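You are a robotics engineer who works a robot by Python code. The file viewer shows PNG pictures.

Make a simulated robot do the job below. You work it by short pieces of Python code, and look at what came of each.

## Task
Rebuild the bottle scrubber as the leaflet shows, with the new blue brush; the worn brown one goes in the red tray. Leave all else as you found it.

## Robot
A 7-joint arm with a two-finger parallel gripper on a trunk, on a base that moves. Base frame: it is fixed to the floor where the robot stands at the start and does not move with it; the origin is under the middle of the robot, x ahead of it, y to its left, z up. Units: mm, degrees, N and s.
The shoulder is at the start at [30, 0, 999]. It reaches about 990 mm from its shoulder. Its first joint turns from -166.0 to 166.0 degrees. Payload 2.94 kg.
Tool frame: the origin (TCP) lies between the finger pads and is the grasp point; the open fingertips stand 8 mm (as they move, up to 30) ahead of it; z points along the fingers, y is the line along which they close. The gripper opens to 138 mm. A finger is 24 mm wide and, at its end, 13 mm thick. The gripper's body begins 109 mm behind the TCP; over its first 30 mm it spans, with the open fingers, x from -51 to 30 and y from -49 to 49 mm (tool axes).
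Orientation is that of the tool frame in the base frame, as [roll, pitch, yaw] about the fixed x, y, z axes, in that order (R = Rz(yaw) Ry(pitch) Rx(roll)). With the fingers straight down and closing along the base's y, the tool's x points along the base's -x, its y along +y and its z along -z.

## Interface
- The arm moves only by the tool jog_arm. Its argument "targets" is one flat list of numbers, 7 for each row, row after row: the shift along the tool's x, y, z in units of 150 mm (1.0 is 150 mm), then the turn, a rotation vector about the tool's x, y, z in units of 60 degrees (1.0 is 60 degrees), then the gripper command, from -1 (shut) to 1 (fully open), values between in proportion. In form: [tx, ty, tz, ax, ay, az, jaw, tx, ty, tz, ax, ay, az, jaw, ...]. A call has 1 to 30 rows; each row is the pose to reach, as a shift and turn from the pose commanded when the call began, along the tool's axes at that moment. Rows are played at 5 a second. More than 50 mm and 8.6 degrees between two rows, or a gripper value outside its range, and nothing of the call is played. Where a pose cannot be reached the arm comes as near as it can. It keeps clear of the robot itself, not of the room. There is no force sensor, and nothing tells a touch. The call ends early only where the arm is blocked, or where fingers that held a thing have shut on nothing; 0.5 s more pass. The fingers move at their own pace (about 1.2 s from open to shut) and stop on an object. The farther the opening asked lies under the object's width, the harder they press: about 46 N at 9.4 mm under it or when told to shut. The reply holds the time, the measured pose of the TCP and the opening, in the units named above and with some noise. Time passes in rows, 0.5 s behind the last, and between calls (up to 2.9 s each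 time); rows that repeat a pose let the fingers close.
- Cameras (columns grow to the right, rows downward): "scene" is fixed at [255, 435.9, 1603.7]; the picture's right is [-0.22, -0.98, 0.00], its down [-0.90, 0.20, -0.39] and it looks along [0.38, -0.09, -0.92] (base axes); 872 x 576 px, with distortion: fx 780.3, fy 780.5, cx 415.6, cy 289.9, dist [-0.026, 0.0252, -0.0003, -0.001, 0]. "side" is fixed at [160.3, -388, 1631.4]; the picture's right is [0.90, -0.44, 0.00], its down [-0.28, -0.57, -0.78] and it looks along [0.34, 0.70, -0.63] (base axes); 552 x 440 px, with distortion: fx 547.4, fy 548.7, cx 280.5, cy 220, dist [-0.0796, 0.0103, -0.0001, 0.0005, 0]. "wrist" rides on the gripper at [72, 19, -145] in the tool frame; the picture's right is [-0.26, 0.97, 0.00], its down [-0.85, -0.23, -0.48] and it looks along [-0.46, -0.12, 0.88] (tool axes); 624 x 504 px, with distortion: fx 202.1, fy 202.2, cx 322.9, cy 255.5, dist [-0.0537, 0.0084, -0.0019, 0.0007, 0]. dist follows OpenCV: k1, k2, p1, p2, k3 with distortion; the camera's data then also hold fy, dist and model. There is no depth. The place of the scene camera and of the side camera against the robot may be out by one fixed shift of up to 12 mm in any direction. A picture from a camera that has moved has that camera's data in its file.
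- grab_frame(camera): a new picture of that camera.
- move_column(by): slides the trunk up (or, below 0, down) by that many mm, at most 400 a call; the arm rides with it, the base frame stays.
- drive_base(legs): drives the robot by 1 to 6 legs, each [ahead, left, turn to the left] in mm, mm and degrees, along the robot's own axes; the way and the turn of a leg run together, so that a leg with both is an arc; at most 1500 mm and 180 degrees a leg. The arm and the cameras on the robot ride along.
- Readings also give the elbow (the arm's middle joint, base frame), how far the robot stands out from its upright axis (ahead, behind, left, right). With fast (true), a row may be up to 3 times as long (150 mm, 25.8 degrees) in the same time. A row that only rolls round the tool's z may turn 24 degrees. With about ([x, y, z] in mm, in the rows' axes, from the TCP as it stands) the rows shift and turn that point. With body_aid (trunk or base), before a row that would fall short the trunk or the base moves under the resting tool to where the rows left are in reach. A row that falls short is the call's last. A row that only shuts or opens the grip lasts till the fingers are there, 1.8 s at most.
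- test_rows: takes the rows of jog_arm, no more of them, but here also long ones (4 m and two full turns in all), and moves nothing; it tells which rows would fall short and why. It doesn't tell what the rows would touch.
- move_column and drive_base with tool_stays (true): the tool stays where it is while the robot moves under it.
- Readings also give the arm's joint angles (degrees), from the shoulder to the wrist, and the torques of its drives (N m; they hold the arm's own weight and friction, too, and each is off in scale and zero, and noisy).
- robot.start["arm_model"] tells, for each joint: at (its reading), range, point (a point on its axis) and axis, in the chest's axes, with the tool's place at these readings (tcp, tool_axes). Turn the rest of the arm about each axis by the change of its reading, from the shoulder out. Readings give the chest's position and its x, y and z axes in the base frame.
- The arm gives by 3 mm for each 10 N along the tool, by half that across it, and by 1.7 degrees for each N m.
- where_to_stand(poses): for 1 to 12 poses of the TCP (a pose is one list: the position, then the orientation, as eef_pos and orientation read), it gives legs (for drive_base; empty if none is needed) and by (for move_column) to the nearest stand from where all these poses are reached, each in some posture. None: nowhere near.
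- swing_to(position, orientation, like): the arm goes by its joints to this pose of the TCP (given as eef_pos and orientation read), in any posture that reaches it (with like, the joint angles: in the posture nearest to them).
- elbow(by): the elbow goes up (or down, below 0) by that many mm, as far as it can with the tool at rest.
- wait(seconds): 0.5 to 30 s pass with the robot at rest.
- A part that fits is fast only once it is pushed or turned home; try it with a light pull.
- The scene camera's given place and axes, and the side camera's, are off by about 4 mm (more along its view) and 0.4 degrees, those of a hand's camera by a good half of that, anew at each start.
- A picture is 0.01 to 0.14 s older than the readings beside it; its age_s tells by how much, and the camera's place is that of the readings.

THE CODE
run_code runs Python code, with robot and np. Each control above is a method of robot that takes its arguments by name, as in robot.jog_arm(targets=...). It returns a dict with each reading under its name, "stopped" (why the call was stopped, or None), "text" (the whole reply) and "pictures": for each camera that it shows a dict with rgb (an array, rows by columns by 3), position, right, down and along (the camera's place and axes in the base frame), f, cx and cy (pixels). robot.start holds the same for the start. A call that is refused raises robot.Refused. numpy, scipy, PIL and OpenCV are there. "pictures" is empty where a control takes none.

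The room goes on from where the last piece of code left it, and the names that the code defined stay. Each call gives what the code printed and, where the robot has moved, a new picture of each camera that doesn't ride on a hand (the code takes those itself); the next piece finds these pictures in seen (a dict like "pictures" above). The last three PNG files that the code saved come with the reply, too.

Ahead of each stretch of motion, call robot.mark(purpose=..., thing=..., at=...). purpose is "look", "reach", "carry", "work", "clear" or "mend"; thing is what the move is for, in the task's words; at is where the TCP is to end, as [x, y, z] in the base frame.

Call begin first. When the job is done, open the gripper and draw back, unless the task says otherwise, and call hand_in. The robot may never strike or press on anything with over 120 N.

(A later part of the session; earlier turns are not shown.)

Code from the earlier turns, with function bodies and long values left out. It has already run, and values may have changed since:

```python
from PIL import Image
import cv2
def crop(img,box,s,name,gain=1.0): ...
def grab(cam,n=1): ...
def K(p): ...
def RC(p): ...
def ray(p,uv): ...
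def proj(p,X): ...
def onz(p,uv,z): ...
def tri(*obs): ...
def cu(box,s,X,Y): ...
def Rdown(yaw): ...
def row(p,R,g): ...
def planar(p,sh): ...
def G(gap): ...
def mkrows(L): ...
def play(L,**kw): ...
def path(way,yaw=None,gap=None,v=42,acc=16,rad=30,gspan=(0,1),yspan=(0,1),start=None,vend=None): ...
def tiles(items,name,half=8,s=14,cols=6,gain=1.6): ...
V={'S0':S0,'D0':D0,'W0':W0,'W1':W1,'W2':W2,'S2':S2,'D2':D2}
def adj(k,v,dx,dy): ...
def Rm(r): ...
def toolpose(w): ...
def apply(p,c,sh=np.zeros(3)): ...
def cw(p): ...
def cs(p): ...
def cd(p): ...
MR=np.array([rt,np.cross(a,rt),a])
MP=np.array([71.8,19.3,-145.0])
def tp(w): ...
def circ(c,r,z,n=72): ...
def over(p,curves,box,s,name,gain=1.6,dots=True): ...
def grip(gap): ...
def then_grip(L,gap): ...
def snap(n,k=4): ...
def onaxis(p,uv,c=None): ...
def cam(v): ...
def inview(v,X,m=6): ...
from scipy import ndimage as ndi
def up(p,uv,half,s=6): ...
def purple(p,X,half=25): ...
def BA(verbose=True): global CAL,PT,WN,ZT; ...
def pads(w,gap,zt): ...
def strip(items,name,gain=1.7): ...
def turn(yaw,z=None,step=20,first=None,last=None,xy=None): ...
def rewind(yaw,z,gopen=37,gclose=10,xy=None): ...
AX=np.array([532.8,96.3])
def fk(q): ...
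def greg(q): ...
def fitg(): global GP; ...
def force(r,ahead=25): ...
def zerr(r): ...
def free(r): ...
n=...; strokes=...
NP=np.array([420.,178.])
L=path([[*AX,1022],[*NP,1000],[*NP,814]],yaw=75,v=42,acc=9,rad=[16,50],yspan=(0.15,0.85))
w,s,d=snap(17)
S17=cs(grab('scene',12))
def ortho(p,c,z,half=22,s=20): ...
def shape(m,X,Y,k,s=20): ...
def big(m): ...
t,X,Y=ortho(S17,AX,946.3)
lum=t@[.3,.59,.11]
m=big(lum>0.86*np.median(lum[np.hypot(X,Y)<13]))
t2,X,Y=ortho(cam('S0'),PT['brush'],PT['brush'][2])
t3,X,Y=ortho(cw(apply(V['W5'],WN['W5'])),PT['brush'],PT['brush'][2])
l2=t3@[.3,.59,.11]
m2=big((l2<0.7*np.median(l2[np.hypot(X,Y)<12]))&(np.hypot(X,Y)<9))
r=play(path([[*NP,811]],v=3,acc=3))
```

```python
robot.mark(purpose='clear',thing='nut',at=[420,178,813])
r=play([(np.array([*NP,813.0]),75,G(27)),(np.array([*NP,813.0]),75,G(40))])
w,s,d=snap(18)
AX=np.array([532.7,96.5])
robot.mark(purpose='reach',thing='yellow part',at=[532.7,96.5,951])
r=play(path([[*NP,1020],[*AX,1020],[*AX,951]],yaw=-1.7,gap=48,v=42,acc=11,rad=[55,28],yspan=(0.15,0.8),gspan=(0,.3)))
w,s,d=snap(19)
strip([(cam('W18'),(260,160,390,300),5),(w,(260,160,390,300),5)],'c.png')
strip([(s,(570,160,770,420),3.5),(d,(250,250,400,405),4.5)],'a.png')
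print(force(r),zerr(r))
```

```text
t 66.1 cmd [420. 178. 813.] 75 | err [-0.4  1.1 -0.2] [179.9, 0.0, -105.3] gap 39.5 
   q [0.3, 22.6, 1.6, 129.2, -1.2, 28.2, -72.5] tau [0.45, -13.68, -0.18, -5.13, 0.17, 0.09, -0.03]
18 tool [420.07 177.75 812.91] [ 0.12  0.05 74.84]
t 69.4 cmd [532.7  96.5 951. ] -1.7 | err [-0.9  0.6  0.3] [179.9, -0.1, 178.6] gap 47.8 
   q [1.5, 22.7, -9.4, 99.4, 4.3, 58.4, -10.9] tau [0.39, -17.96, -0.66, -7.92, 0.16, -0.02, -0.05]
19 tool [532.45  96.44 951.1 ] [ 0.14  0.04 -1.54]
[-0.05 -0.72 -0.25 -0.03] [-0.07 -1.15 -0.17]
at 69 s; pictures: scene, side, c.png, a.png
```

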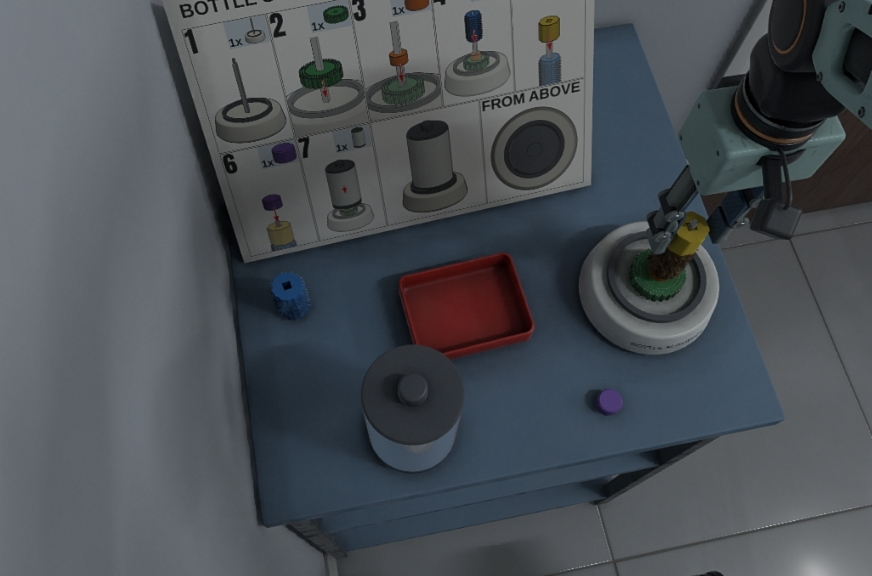

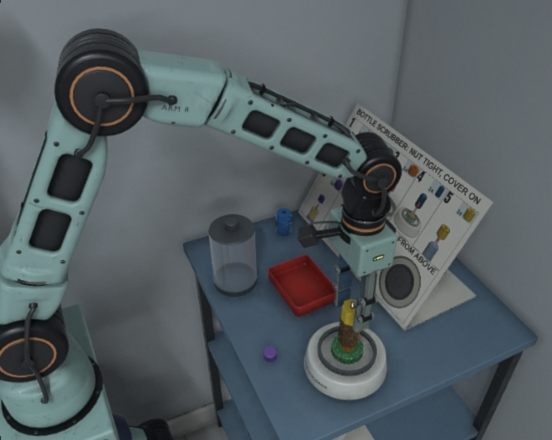

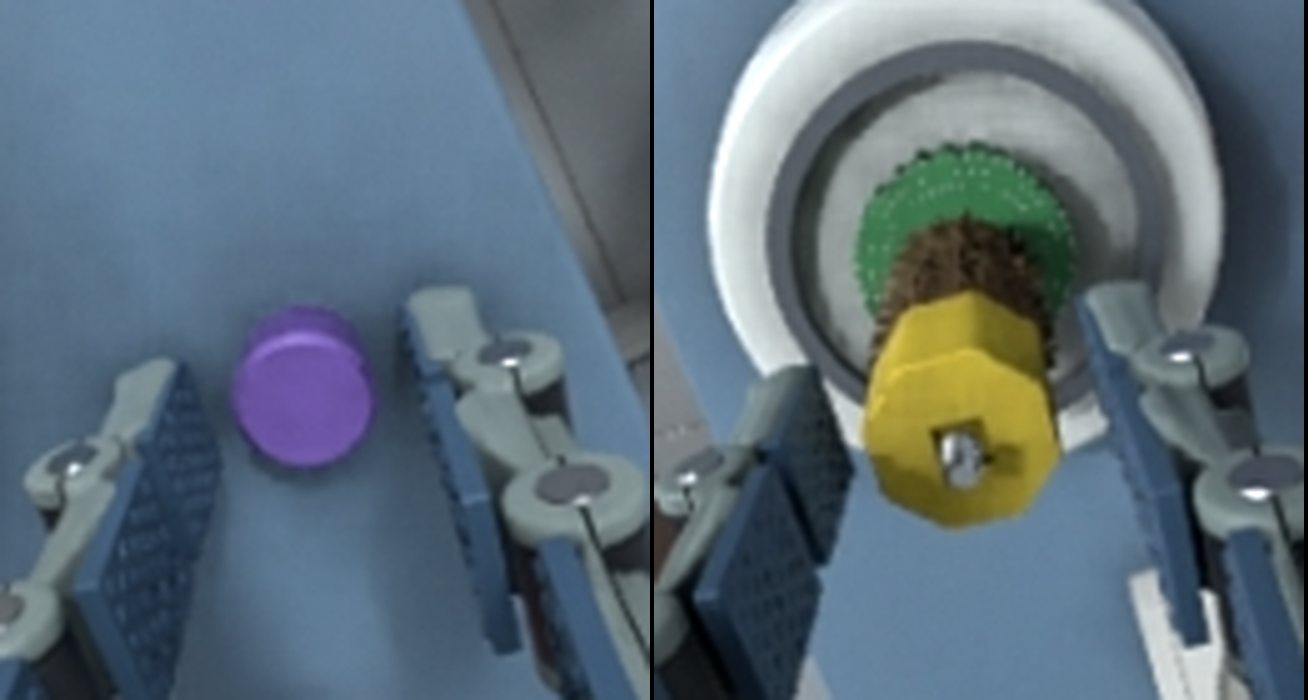

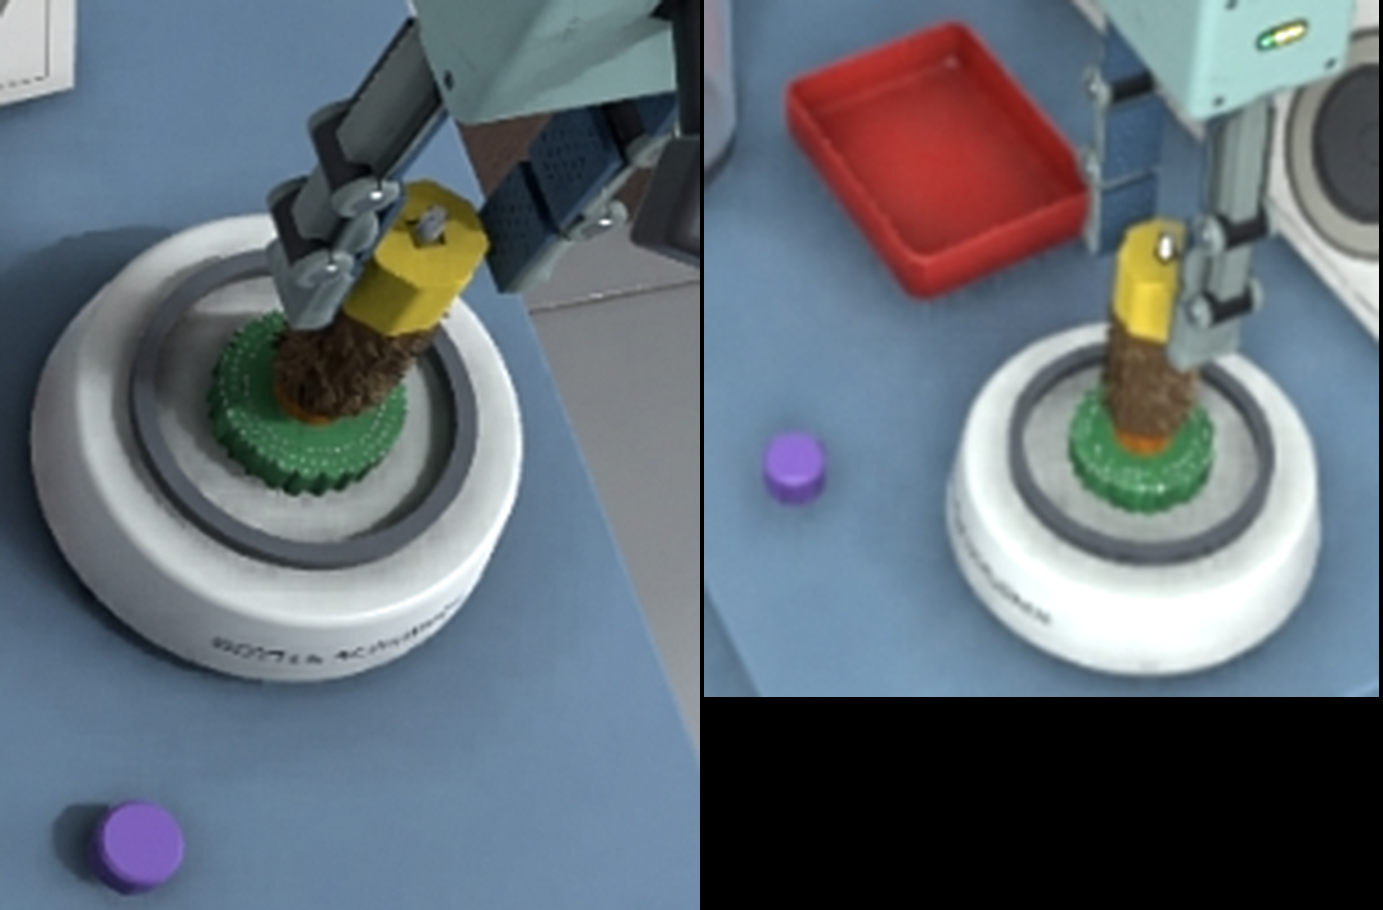

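```python
r=play(grip(23)); print(force(r),zerr(r)); w,s,d=snap(20)
YP=np.array([432.,258.])
if 28<r['finger_gap']<34:
    robot.mark(purpose='carry',thing='yellow part',at=[432,258,816])
    L=path([[*AX,1000]],v=12,acc=4,vend=12)
    L+=path([[*AX,1035],[*YP,1000],[*YP,817.5]],v=42,acc=12,rad=[17,50],start=L[-1])
    r=play(L); print(force(r),zerr(r))
w,s,d=snap(21)
strip([(cam('W20'),(260,160,390,300),5),(w,(260,160,390,300),5)],'c.png')
strip([(s,(640,200,730,300),8),(d,(320,285,380,370),9)],'a.png',1.9)
```

```text
t 70.2 cmd [532.7  96.5 951. ] -1.7 | err [-0.9  0.6  0.7] [179.9, 0.0, 178.6] gap 33.9 
   q [1.5, 22.6, -9.4, 99.4, 4.3, 58.4, -10.9] tau [0.1, -16.29, -0.69, -8.28, 0.15, 0.05, -0.02]
[-0.1  -0.73  0.11 -0.01] [ 0.12 -1.15  0.67]
20 tool [532.45  96.44 951.45] [ 0.14 -0.   -1.54]
t 74.4 cmd [432.  258.  817.5] -1.7 | err [-0.1  0.2  0.6] [179.9, 0.0, 178.6] gap 33.9 
   q [-13.7, 24.2, -0.8, 125.1, 0.9, 30.8, 13.8] tau [-0.28, -14.88, -0.34, -5.27, 0.12, 0.01, 0.01]
[ 0.34 -0.81  1.54  0.02] [-0.9  -0.06  0.34]
21 tool [432.37 258.71 818.56] [ 0.15 -0.09 -1.57]
at 74 s; pictures: scene, side, c.png, a.png
```

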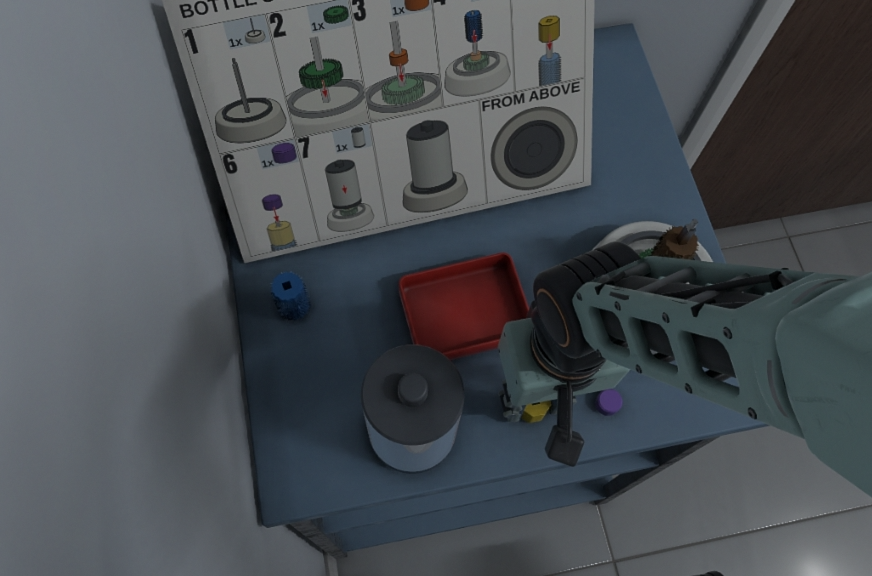

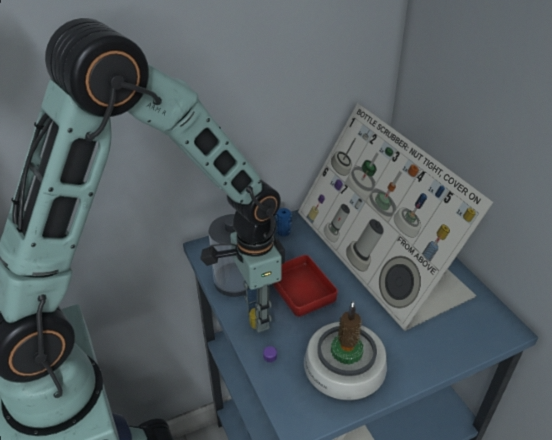

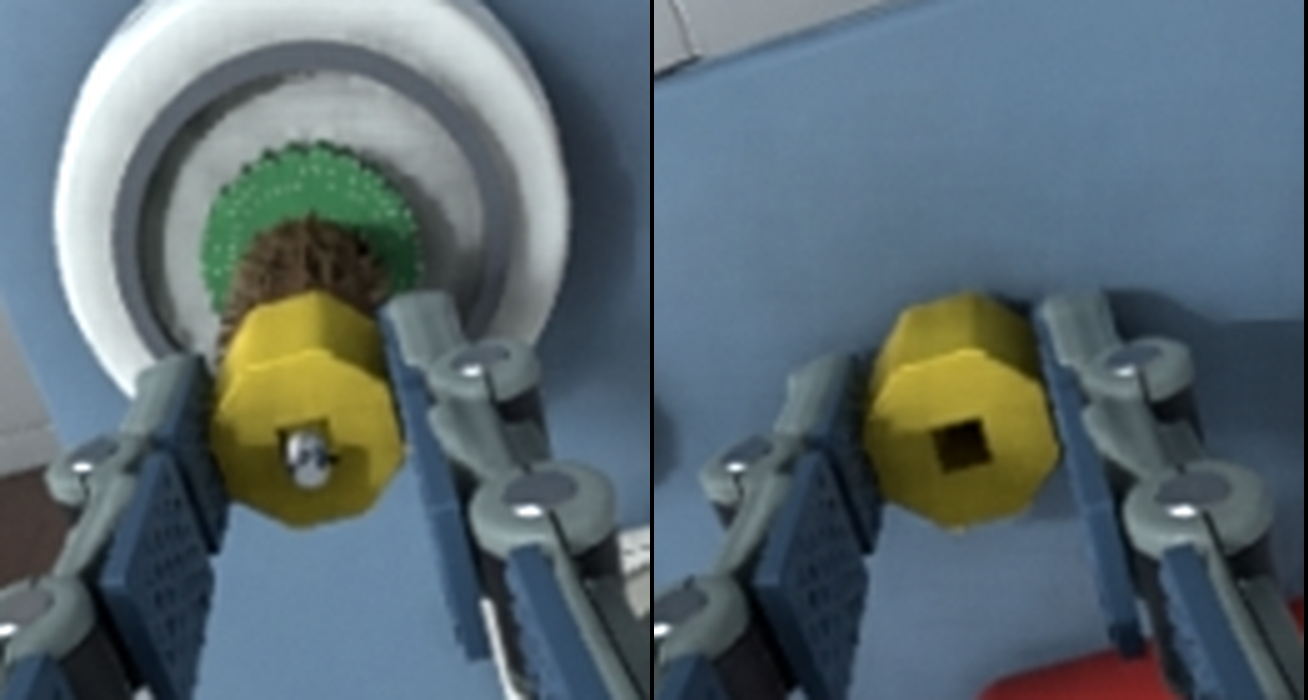

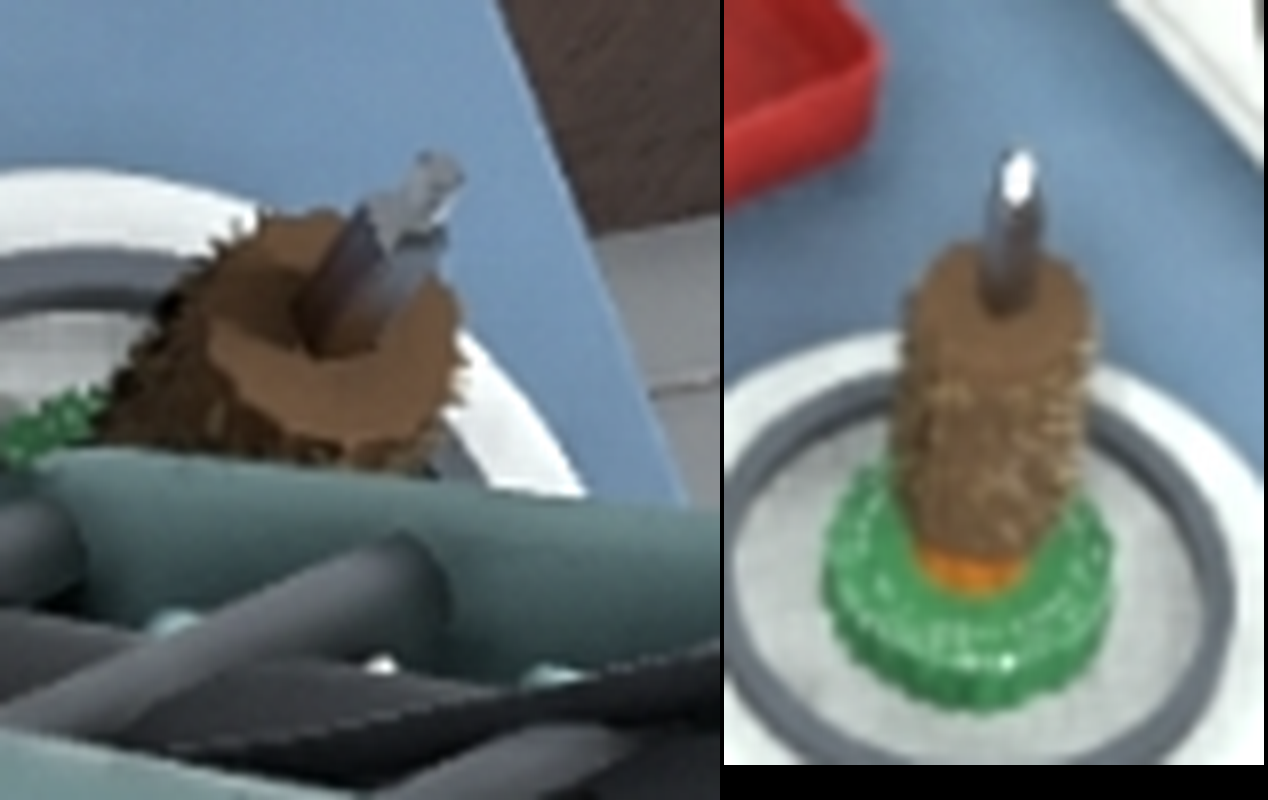

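```python
r=play(path([[*YP,814.5]],v=3,acc=3)); F=force(r); print(F,zerr(r))
if F[2]>3:
    ZY=814.5+min(2.5,0.27*F[2])
    robot.mark(purpose='clear',thing='yellow part',at=[432,258,float(ZY)])
    r=play([(np.array([*YP,ZY]),-1.7,G(35)),(np.array([*YP,ZY]),-1.7,G(50))])
    w,s,d=snap(22)
    robot.mark(purpose='reach',thing='worn brown brush',at=[532.7,96.5,920])
    r=play(path([[*YP,1020],[*AX,1020],[*AX,920]],gap=54,v=42,acc=11,rad=[60,28],gspan=(0,.1)))
    w,s,d=snap(23); print(force(r),zerr(r))
    strip([(cam('W22'),(260,160,390,300),5),(w,(260,160,390,300),5)],'c.png')
    strip([(s,(520,160,770,430),3),(d,(240,250,400,405),4.5)],'a.png')
```

```text
t 74.9 cmd [432.  258.  814.5] -1.7 | err [1.3 0.5 1. ] [179.9, 0.0, 178.6] gap 33.9 
   q [-13.7, 24.5, -0.8, 124.9, 0.8, 30.6, 13.8] tau [-0.5, -14.42, -0.66, -4.36, 0.11, 0.04, 0.02]
[ 0.52 -0.41  4.13  0.04] [0.74 0.04 2.03]
t 75.6 cmd [432.   258.   815.62] -1.7 | err [ 1.1   0.5  -0.22] [179.9, 0.0, 178.6] gap 50.3 
   q [-13.8, 24.5, -0.8, 125.0, 0.8, 30.5, 13.8] tau [0.28, -15.65, -0.56, -5.32, 0.14, 0.08, 0.01]
22 tool [432.58 258.97 816.26] [ 0.06 -0.24 -1.51]
t 79.0 cmd [532.7  96.5 920. ] -1.7 | err [-0.1 -0.4  1. ] [179.9, 0.0, 178.6] gap 54.4 
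   q [2.2, 24.9, -8.4, 101.6, 4.5, 53.8, -11.0] tau [0.34, -17.48, -0.79, -7.58, 0.06, 0.05, -0.02]
23 tool [532.73  97.11 920.54] [ 0.06 -0.05 -1.4 ]
[ 0.15 -0.45  0.2  -0.01] [ 0.25 -0.08  0.11]
at 79 s; pictures: scene, side, c.png, a.png
```

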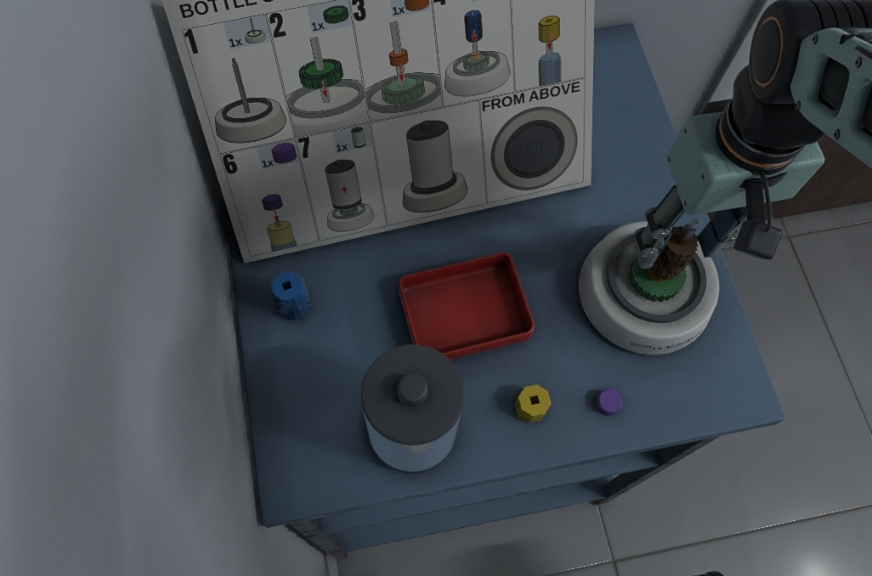

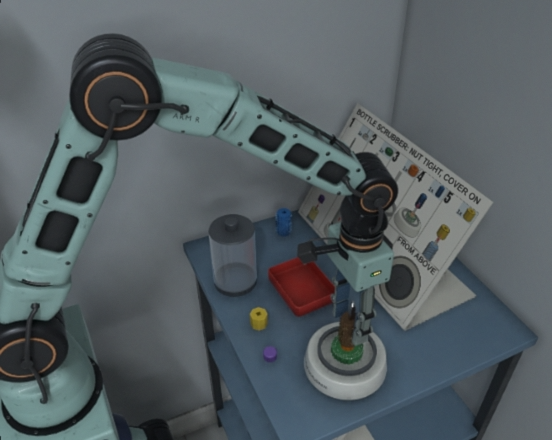

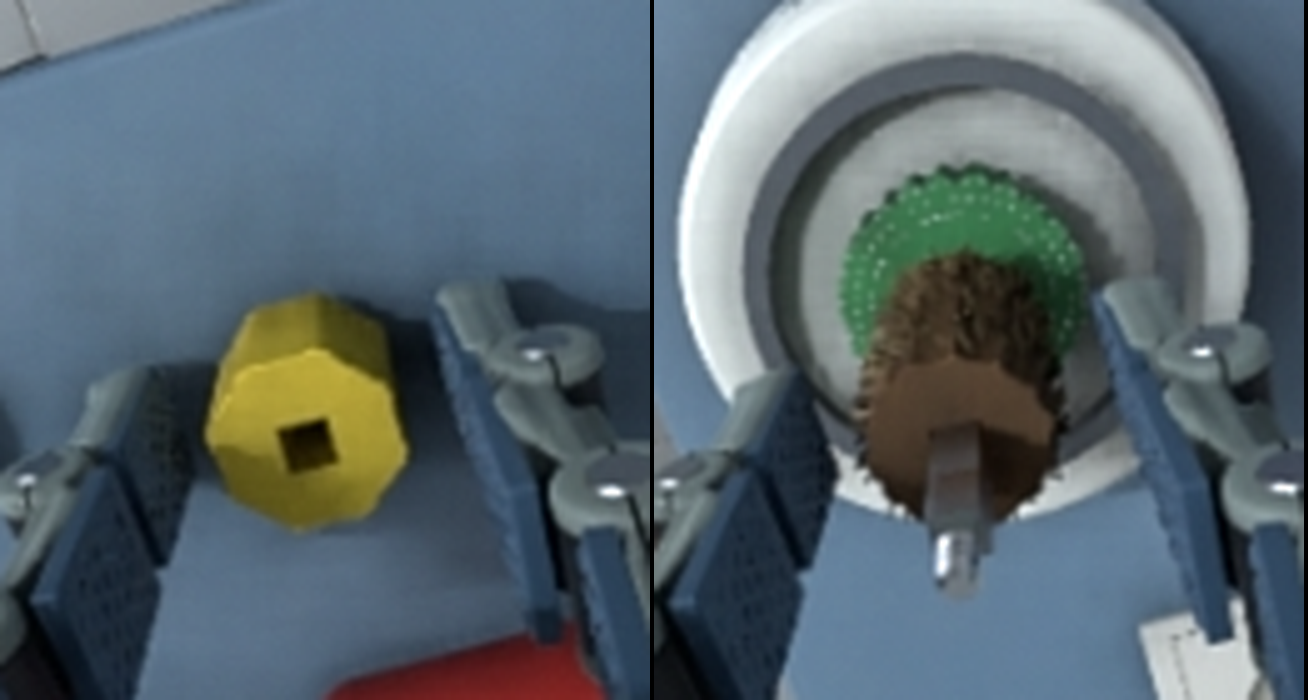

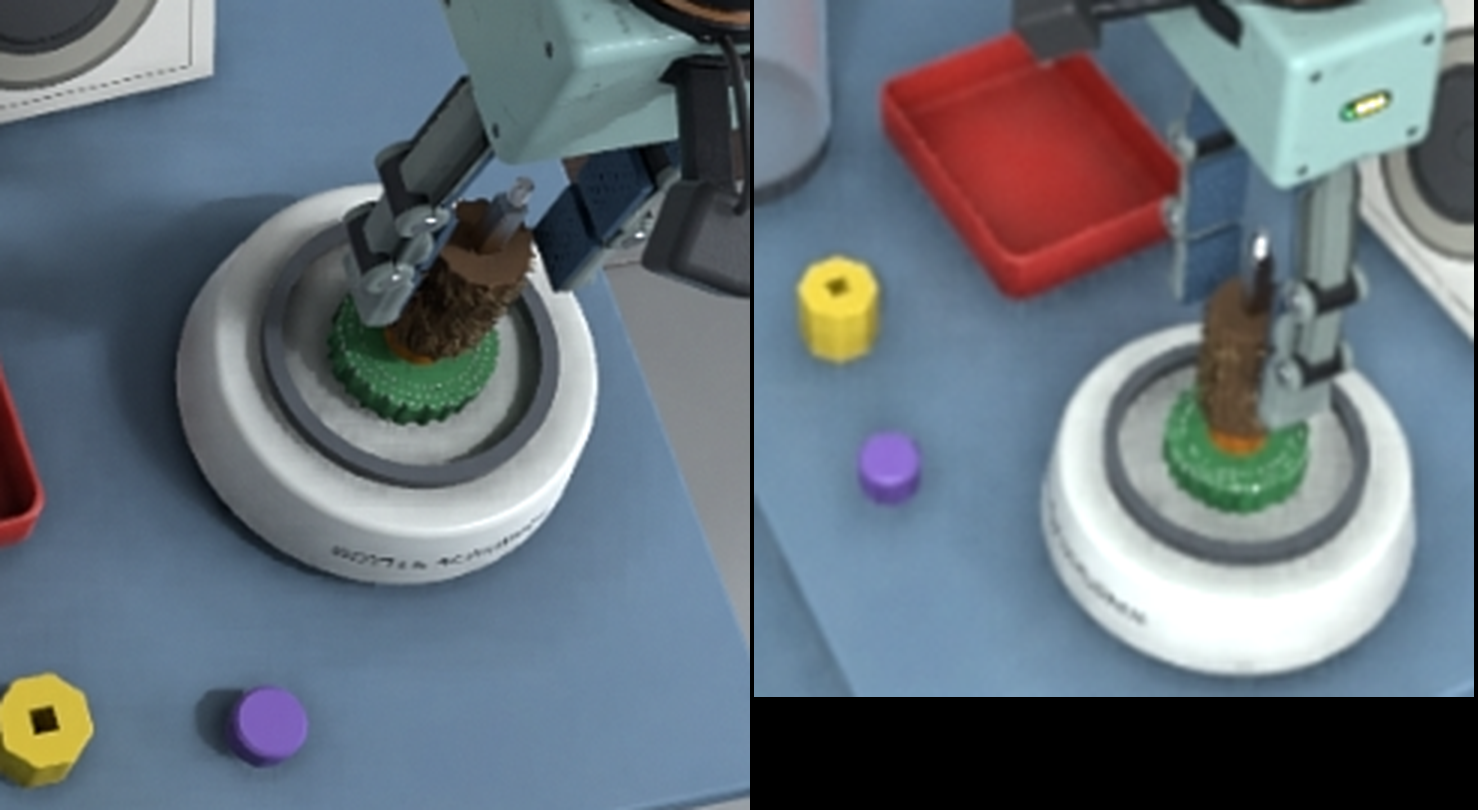

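```python
r=play(grip(24)); print(force(r),zerr(r)); w,s,d=snap(24)
TP_=np.array([556.,292.])
if 28<r['finger_gap']<40:
    robot.mark(purpose='carry',thing='worn brown brush',at=[556,292,847])
    L=path([[*AX,1028]],v=18,acc=6,vend=18)
    L+=path([[*AX,1062],[*TP_,1030],[*TP_,850]],v=42,acc=12,rad=[17,60],start=L[-1])
    r=play(L); print(force(r),zerr(r))
w,s,d=snap(25,8)
strip([(cam('W24'),(260,160,390,300),5),(w,(260,160,390,300),5)],'c.png')
strip([(s,(620,200,730,320),7),(d,(265,255,385,375),5.5)],'a.png',1.9)
```

```text
t 80.0 cmd [532.7  96.5 920. ] -1.7 | err [ 0.1 -0.3  1.5] [179.8, 0.0, 178.4] gap 35.8 
   q [2.2, 24.8, -8.4, 101.5, 4.5, 53.9, -11.0] tau [0.02, -16.63, -1.3, -6.69, 0.11, 0.05, -0.02]
[ 0.28 -0.21  2.61  0.02] [ 0.81 -0.08  1.48]
24 tool [533.11  96.69 921.34] [ 0.1  -0.15 -1.58]
t 84.7 cmd [556. 292. 850.] -1.7 | err [ 0.9 -1.   0.9] [179.8, -0.1, 178.4] gap 35.8 
   q [-16.4, 35.2, -3.9, 97.4, 3.2, 47.5, 12.6] tau [0.36, -19.84, -0.88, -6.72, 0.1, -0.05, 0.05]
[ 0.13 -0.21  0.95  0.07] [ 0.61 -0.69  0.18]
25 tool [556.8  291.02 850.82] [ 0.1  -0.12 -1.48]
at 85 s; pictures: scene, side, c.png, a.png
```

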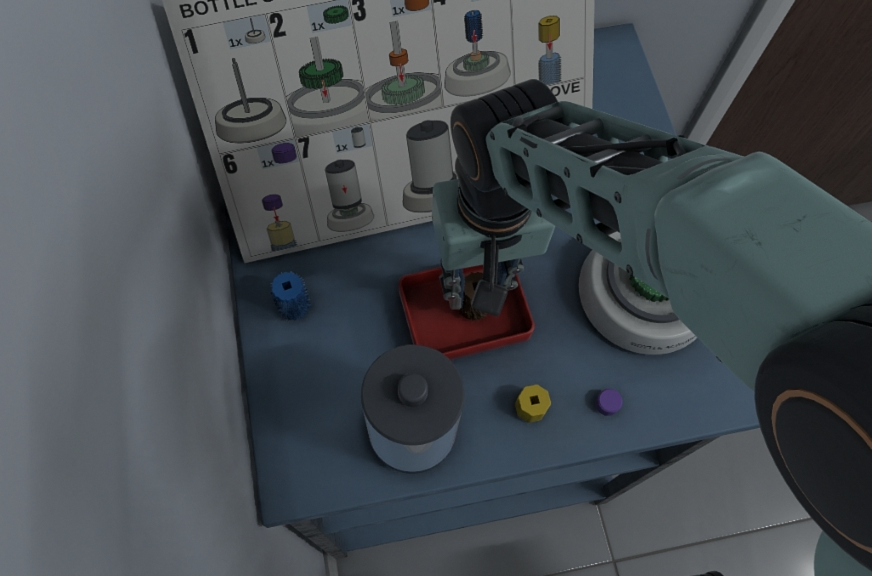

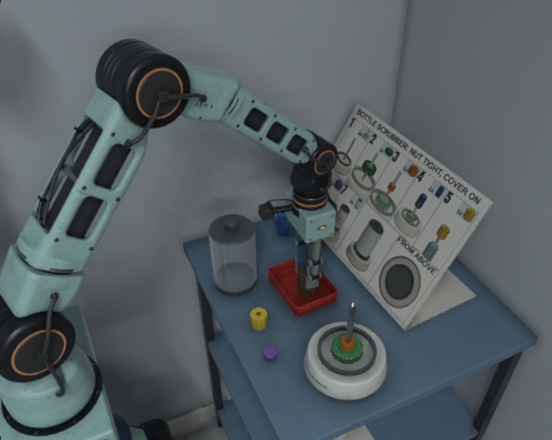

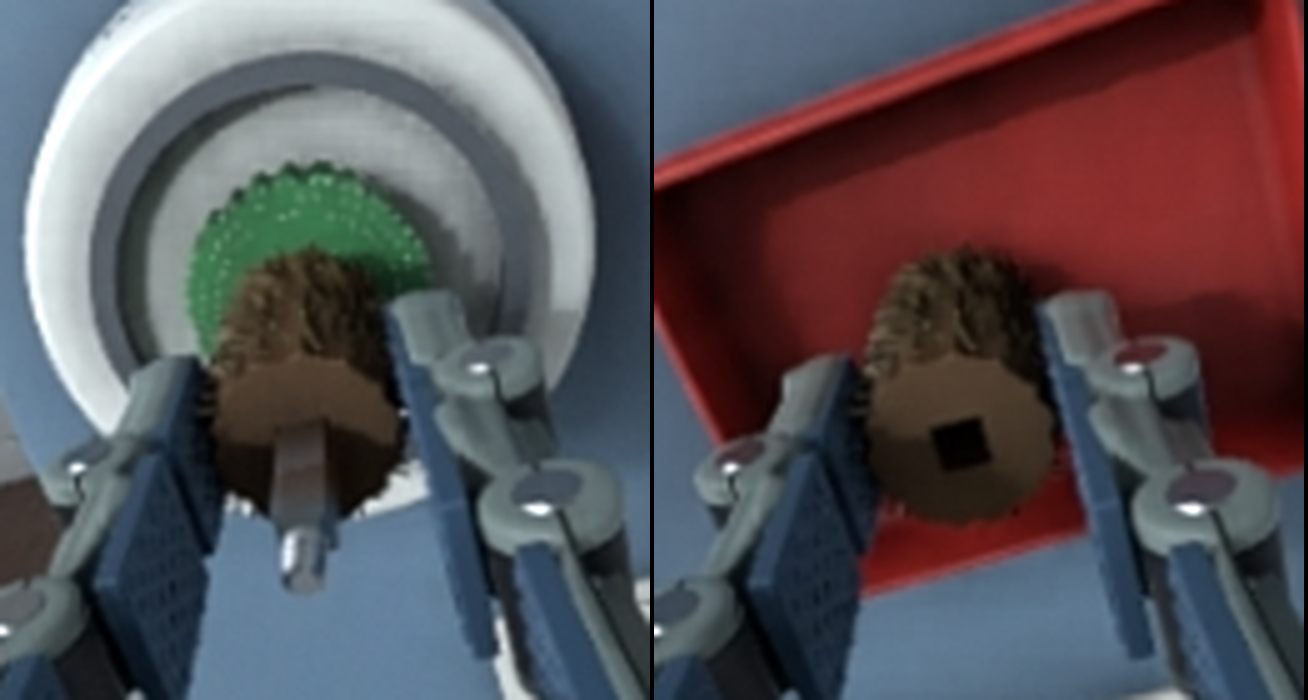

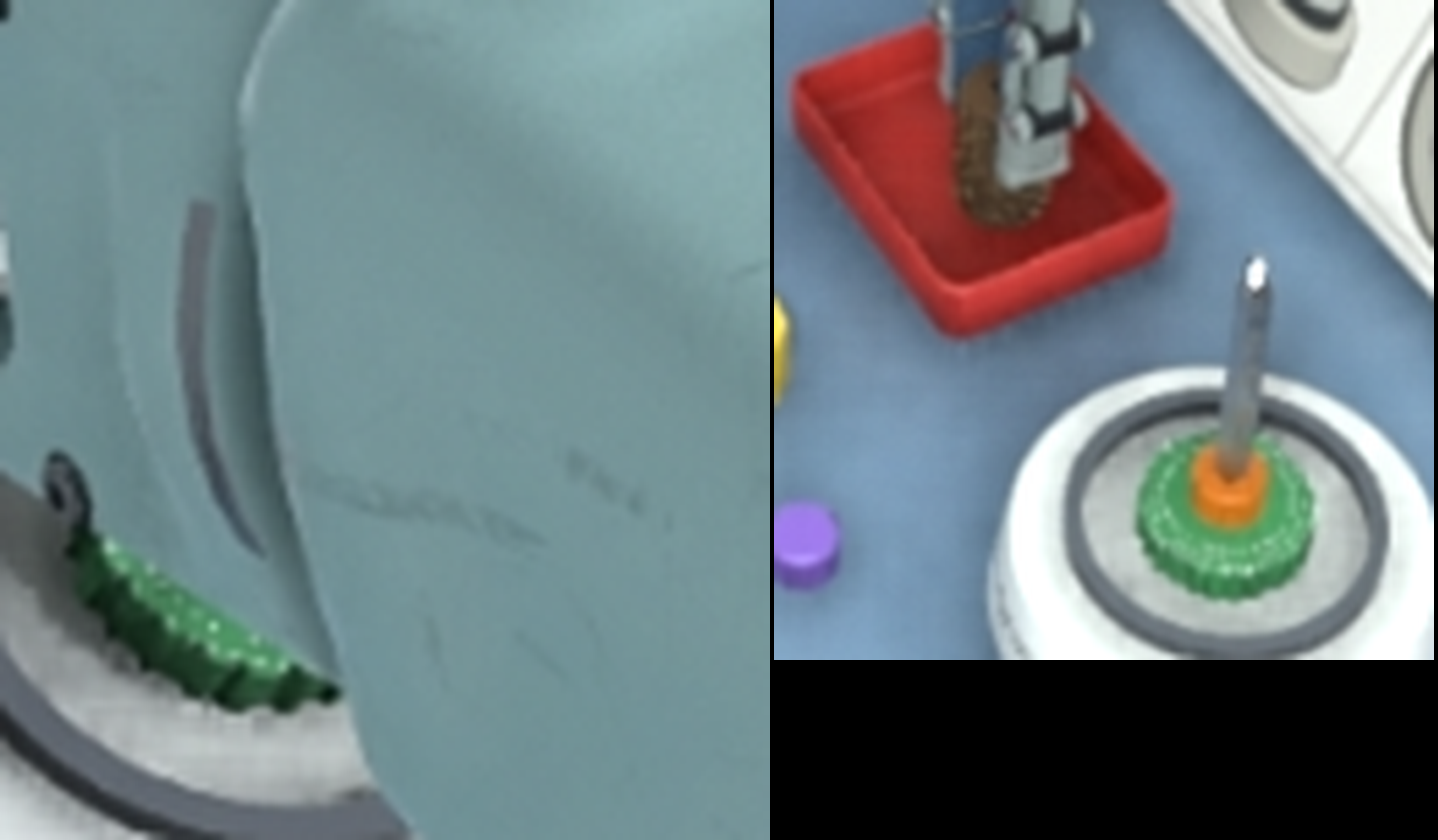

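```python
def bore(wv,zt,thr=0.6):
    # bore in the tool's frame (axes like the base's at yaw 0), on the plane zt ahead of the TCP
    q=dict(wv); R=Rdown(0); q['position']=R@MP; q['right'],q['down'],q['along']=MR@R.T; q=cw(q)
    t,X,Y=ortho(q,[0,0],-zt); l=t@[.3,.59,.11]; rr=np.hypot(X,Y); hi=np.median(l[(rr>7.5)&(rr<11)]); lo=np.median(l[rr<2.5])
    return shape(big((l<lo+thr*(hi-lo))&(rr<10)),X,Y,4),t
print('yellow',bore(V['W21'],6)[0],bore(V['W22'],6)[0]); print('brown',bore(V['W25'],6)[0])
p,R=toolpose(V['W25'])
bx=[np.array([p+R@[a*30,b*49,z] for a,b in ((1,1),(1,-1),(-1,-1),(-1,1),(1,1))]) for z in (-109,-180)]
over(cam('S25'),bx,(400,70,620,330),4,'a.png',1.8); over(cam('D25'),bx,(250,120,360,300),6,'b.png',1.5)
w5=cw(apply(V['W5'],WN['W5']))
for uv in [(600,142),(600,135),(900,47),(900,40)]: print(onz(w5,cu((0,0),2,*uv),779))
r=play(path([[*TP_,846]],v=3,acc=3)); F=force(r); print(F,zerr(r))
```

```text
yellow [  1.16  -0.29   8.95 -43.89] [ 2.38 -1.69 10.53 -6.76]
brown [  2.7   -2.19  12.44 -40.61]
[449.93 552.98 779.  ]
[450.99 556.38 779.  ]
[635.53 551.58 779.  ]
[635.53 554.69 779.  ]
t 85.4 cmd [556. 292. 846.] -1.7 | err [ 0.6 -0.9  4.9] [179.8, 0.0, 178.4] gap 35.8 
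   q [-16.4, 35.2, -3.9, 97.5, 3.2, 47.4, 12.6] tau [0.62, -15.63, -0.07, -5.43, 0.15, -0.05, -0.02]
[ 0.02 -0.92  7.35 -0.01] [ 0.26 -0.81  3.69]
at 85 s; pictures: scene, side, a.png, b.png
```

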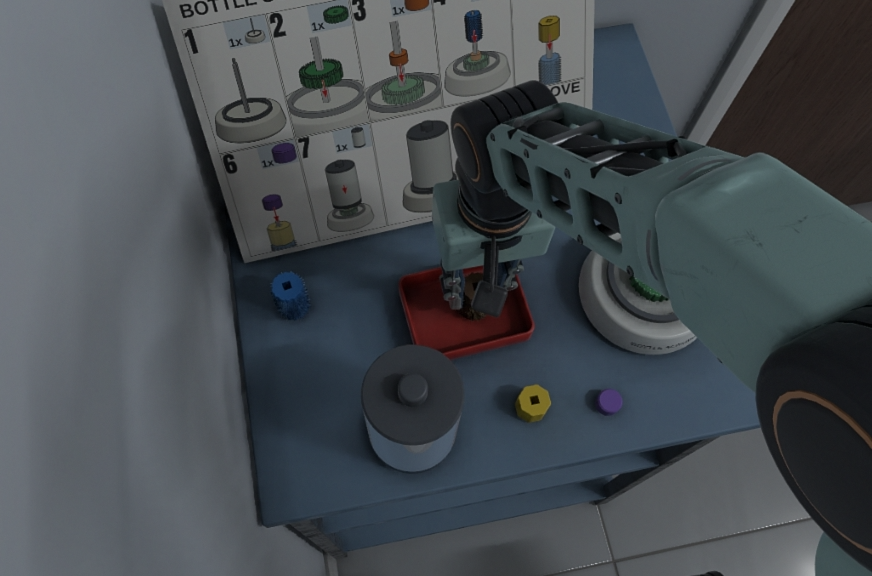

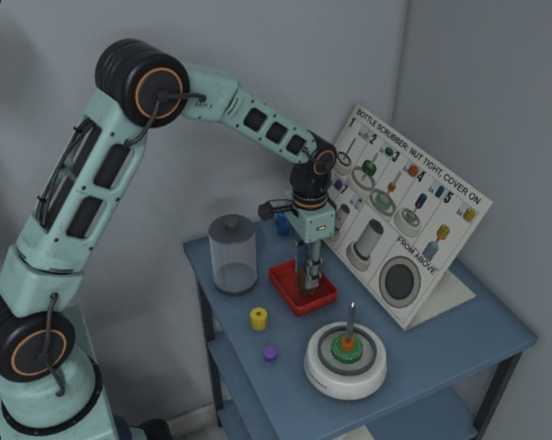

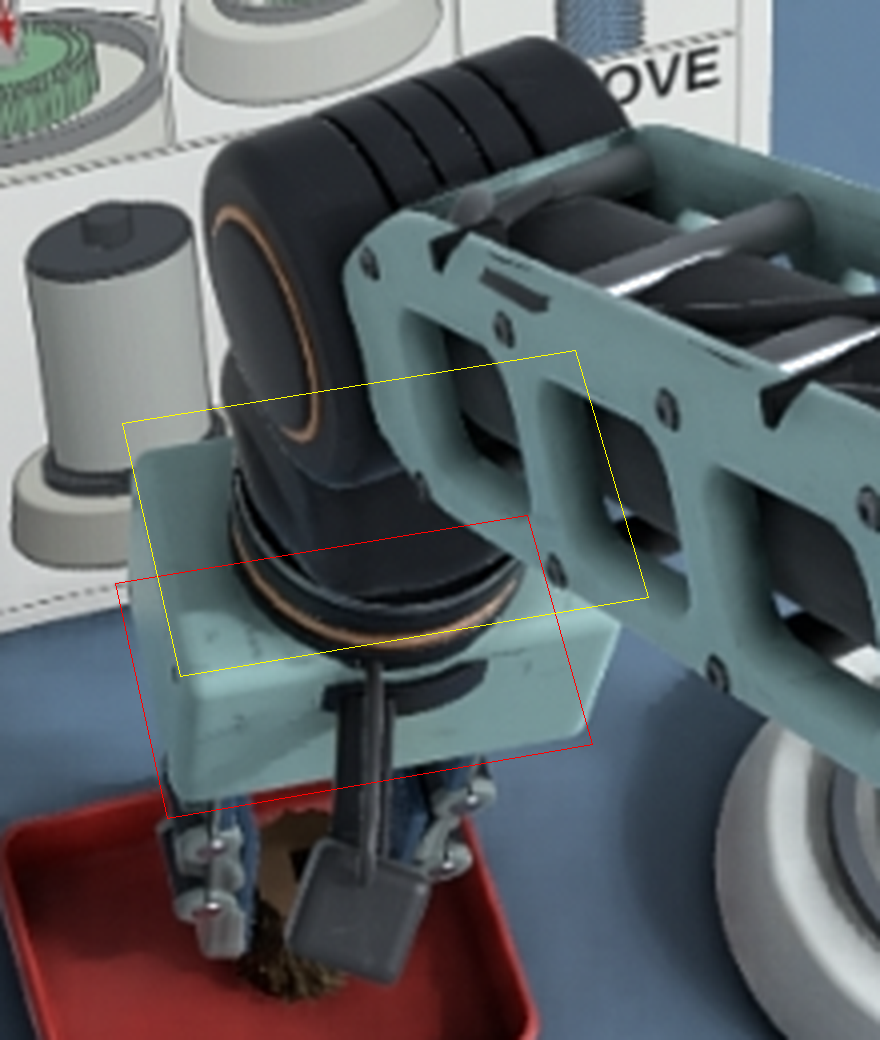

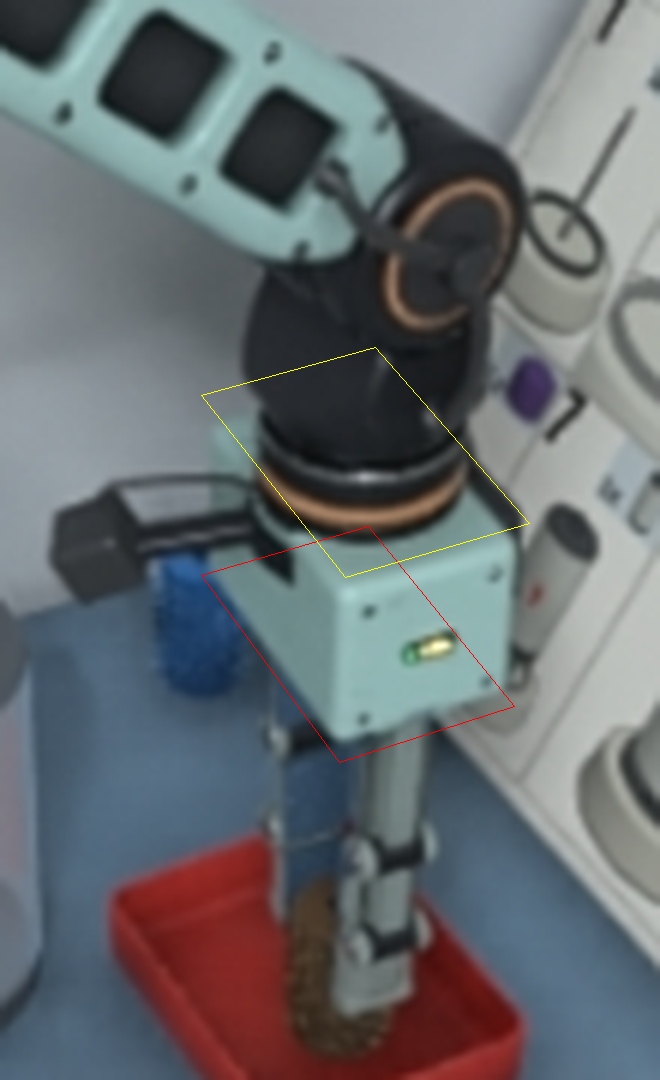

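```python
robot.mark(purpose='clear',thing='worn brown brush',at=[556,292,849])
r=play([(np.array([*TP_,849.0]),-1.7,G(37)),(np.array([*TP_,849.0]),-1.7,G(51))])
BP=np.array([601.0,487.2])
robot.mark(purpose='reach',thing='new blue brush',at=[601,487.2,845])
L=path([[*TP_,915],[*BP,915],[*BP,845]],yaw=9.0,v=36,acc=8,rad=[30,26],yspan=(0.25,0.7))
print(robot.test_rows(targets=mkrows(L))['text'])
r=play(L); print(force(r),zerr(r))
w,s,d=snap(26,8)
strip([(cam('W25'),(260,160,390,300),5),(w,(260,160,390,300),5)],'c.png')
def bore(wv,zt,thr=0.5):
    q=dict(wv); R=Rdown(0); q['position']=R@MP; q['right'],q['down'],q['along']=MR@R.T; q=cw(q)
    t,X,Y=ortho(q,[0,0],-zt); l=np.log(t@[.3,.59,.11]+12); l=ndi.gaussian_filter(l,3)
    def at(x,y): return ndi.map_coordinates(l,[(22-x)*20-.5,(22-y)*20-.5],order=1)
    def cost(a):
        tot=0; u=np.linspace(-3.2,3.2,17)
        for k in range(4):
            th=np.radians(a[3]+90*k); n=np.array([np.cos(th),np.sin(th)]); f=lambda dd: at(a[0]+n[0]*dd-n[1]*u,a[1]+n[1]*dd+n[0]*u)
            tot+=(f(a[2]/2+.6)-f(a[2]/2-.6)).mean()
        return -tot
    from scipy.optimize import minimize
    best=min((minimize(cost,[x0,y0,8.8,0],method='Nelder-Mead',options={'initial_simplex':np.array([x0,y0,8.8,0])+np.vstack([np.zeros(4),np.diag([.4,.4,.3,3])])}) for x0 in (-1,0,1,2) for y0 in (-1,0,1)),key=lambda o:o.fun)
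    return best.x,t
ts=[]
for v in ('W21','W22','W25','W26'):
    a,t=bore(V[v],6); print(v,a); ts.append(t)
Image.fromarray(np.clip(np.hstack(ts)*1.8,0,255).astype(np.uint8)).resize((1600,400)).save('a.png')
```

```text
t 86.1 cmd [556. 292. 849.] -1.7 | err [0.2 0.  0.3] [179.8, -0.1, 178.4] gap 51.2 
   q [-16.4, 35.2, -3.8, 97.5, 3.2, 47.3, 12.6] tau [0.05, -19.81, -0.65, -6.84, 0.02, 0.0, -0.03]
every row is in reach
t 89.2 cmd [601.  487.2 845. ] 9.0 | err [1.4 1.  4.4] [179.8, 0.0, -170.8] gap 53.2 
   q [-29.9, 52.5, 0.3, 64.8, 0.0, 62.7, 20.8] tau [-0.14, -19.62, -1.04, -5.71, -0.05, -0.03, 0.08]
[-0.11  0.26  7.39  0.1 ] [1.21 1.29 3.8 ]
26 tool [602.04 488.86 849.95] [0.23 0.01 9.24]
W21 [ 0.9  -0.02  7.91  0.51]
W22 [1.   0.05 7.95 0.06]
W25 [ 0.7  -0.    8.15  0.  ]
W26 [3.28 0.69 5.3  2.05]
at 89 s; pictures: scene, side, c.png, a.png
```

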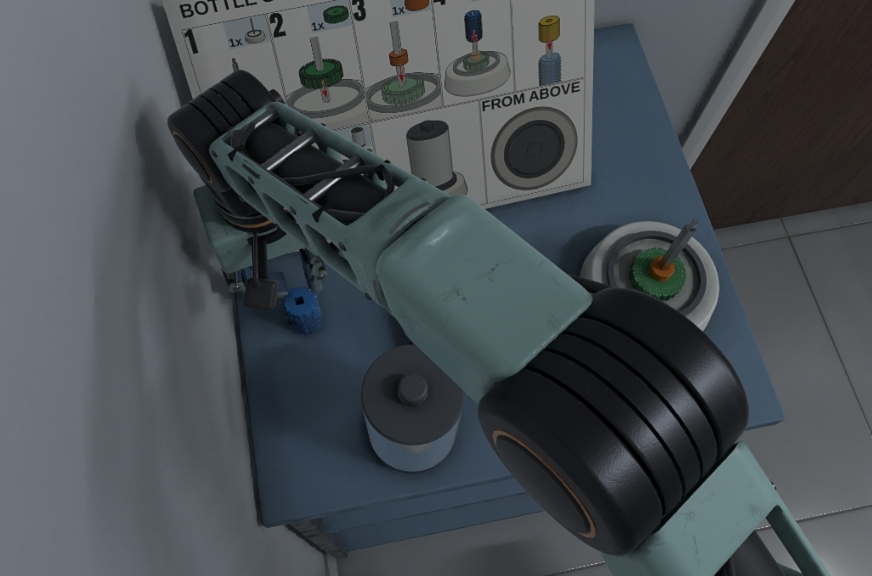

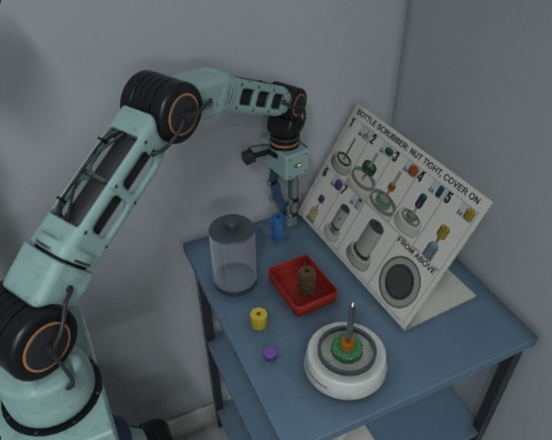

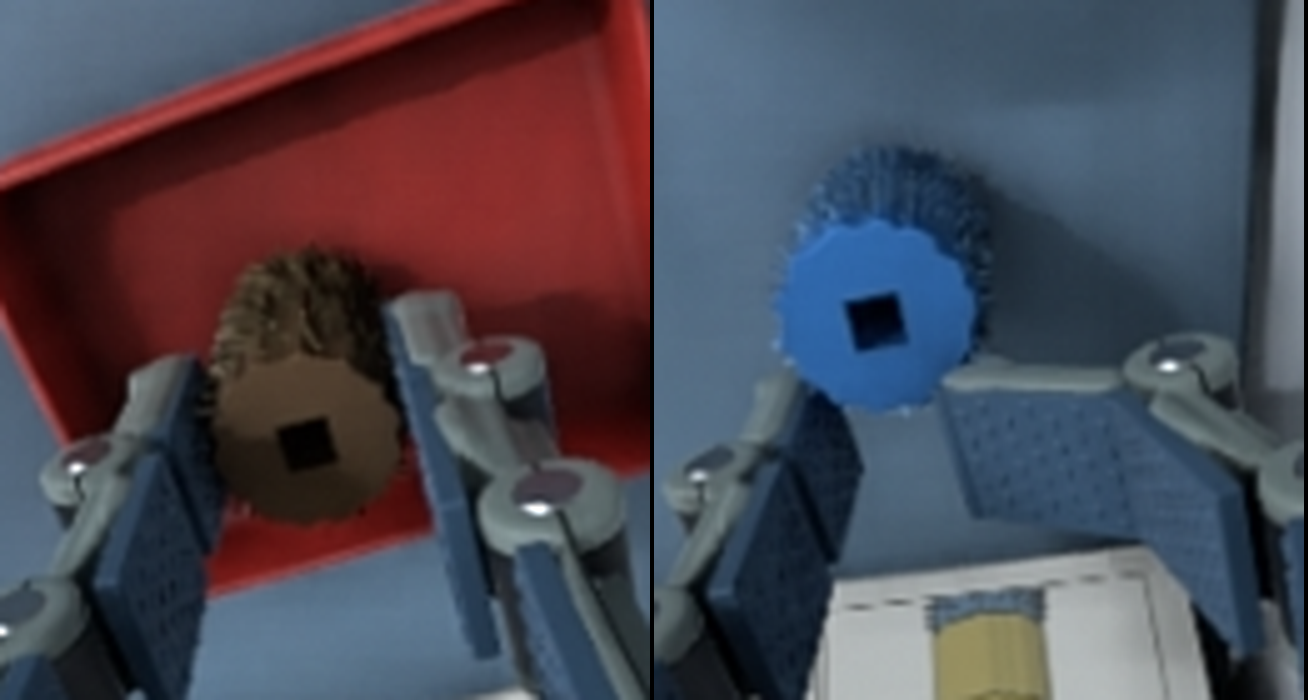

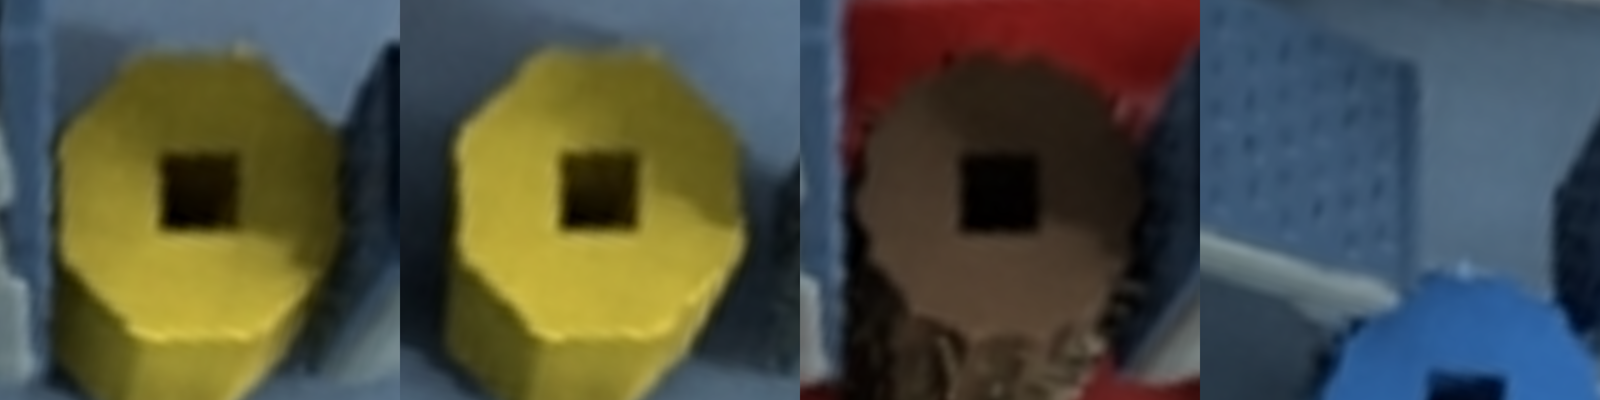

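```python
print(r['text'])
for l in L: print(l[0],round(l[1],1))
crop(w['rgb'],(230,130,560,400),4,'c.png',1.7)
crop(s['rgb'],(170,170,350,350),6,'a.png',2.4)
crop(d['rgb'],(235,120,335,255),8,'b.png',1.7)
```

```text
time: 89.2
eef_pos: [602.4, 488.2, 849.4]
orientation: [179.8, 0.0, -170.8]
finger_gap: 53.2
joint angles: [-29.9, 52.5, 0.3, 64.8, 0.0, 62.7, 20.8]
joint torques: [-0.14, -19.62, -1.04, -5.71, -0.05, -0.03, 0.08]
elbow: [319.8, 324.5, 1249.8]
joints allow a turn about the tool's z of: [170.0, -220.0]
trunk travel left (down, up): [-279.0, 175.0]
robot x, y, heading: [21.9, 167.0, -0.2]
stands out: [631.0, 283.0, 372.0, 283.0]
chest position: [25.2, 171.3, 1057.9]
chest axes: [[1.0, -0.0001, 0.0005], [0.0001, 1.0, 0.0002], [-0.0005, -0.0002, 1.0]]
[556.   292.   854.56] -1.7
[556.   292.   868.05] -1.7
[556.05 292.21 889.48] -1.7
[559.48 307.09 912.59] -0.3
[567.44 341.62 915.  ] 1.5
[575.46 376.43 915.  ] 3.3
[583.49 411.24 915.  ] 5.2
[591.51 446.05 915.  ] 7.0
[599.27 479.71 909.57] 8.8
[601.  487.2 883.1] 9.0
[601.   487.2  862.46] 9.0
[601.   487.2  849.76] 9.0
[601.  487.2 845. ] 9.0
at 89 s; pictures: c.png, a.png, b.png
```

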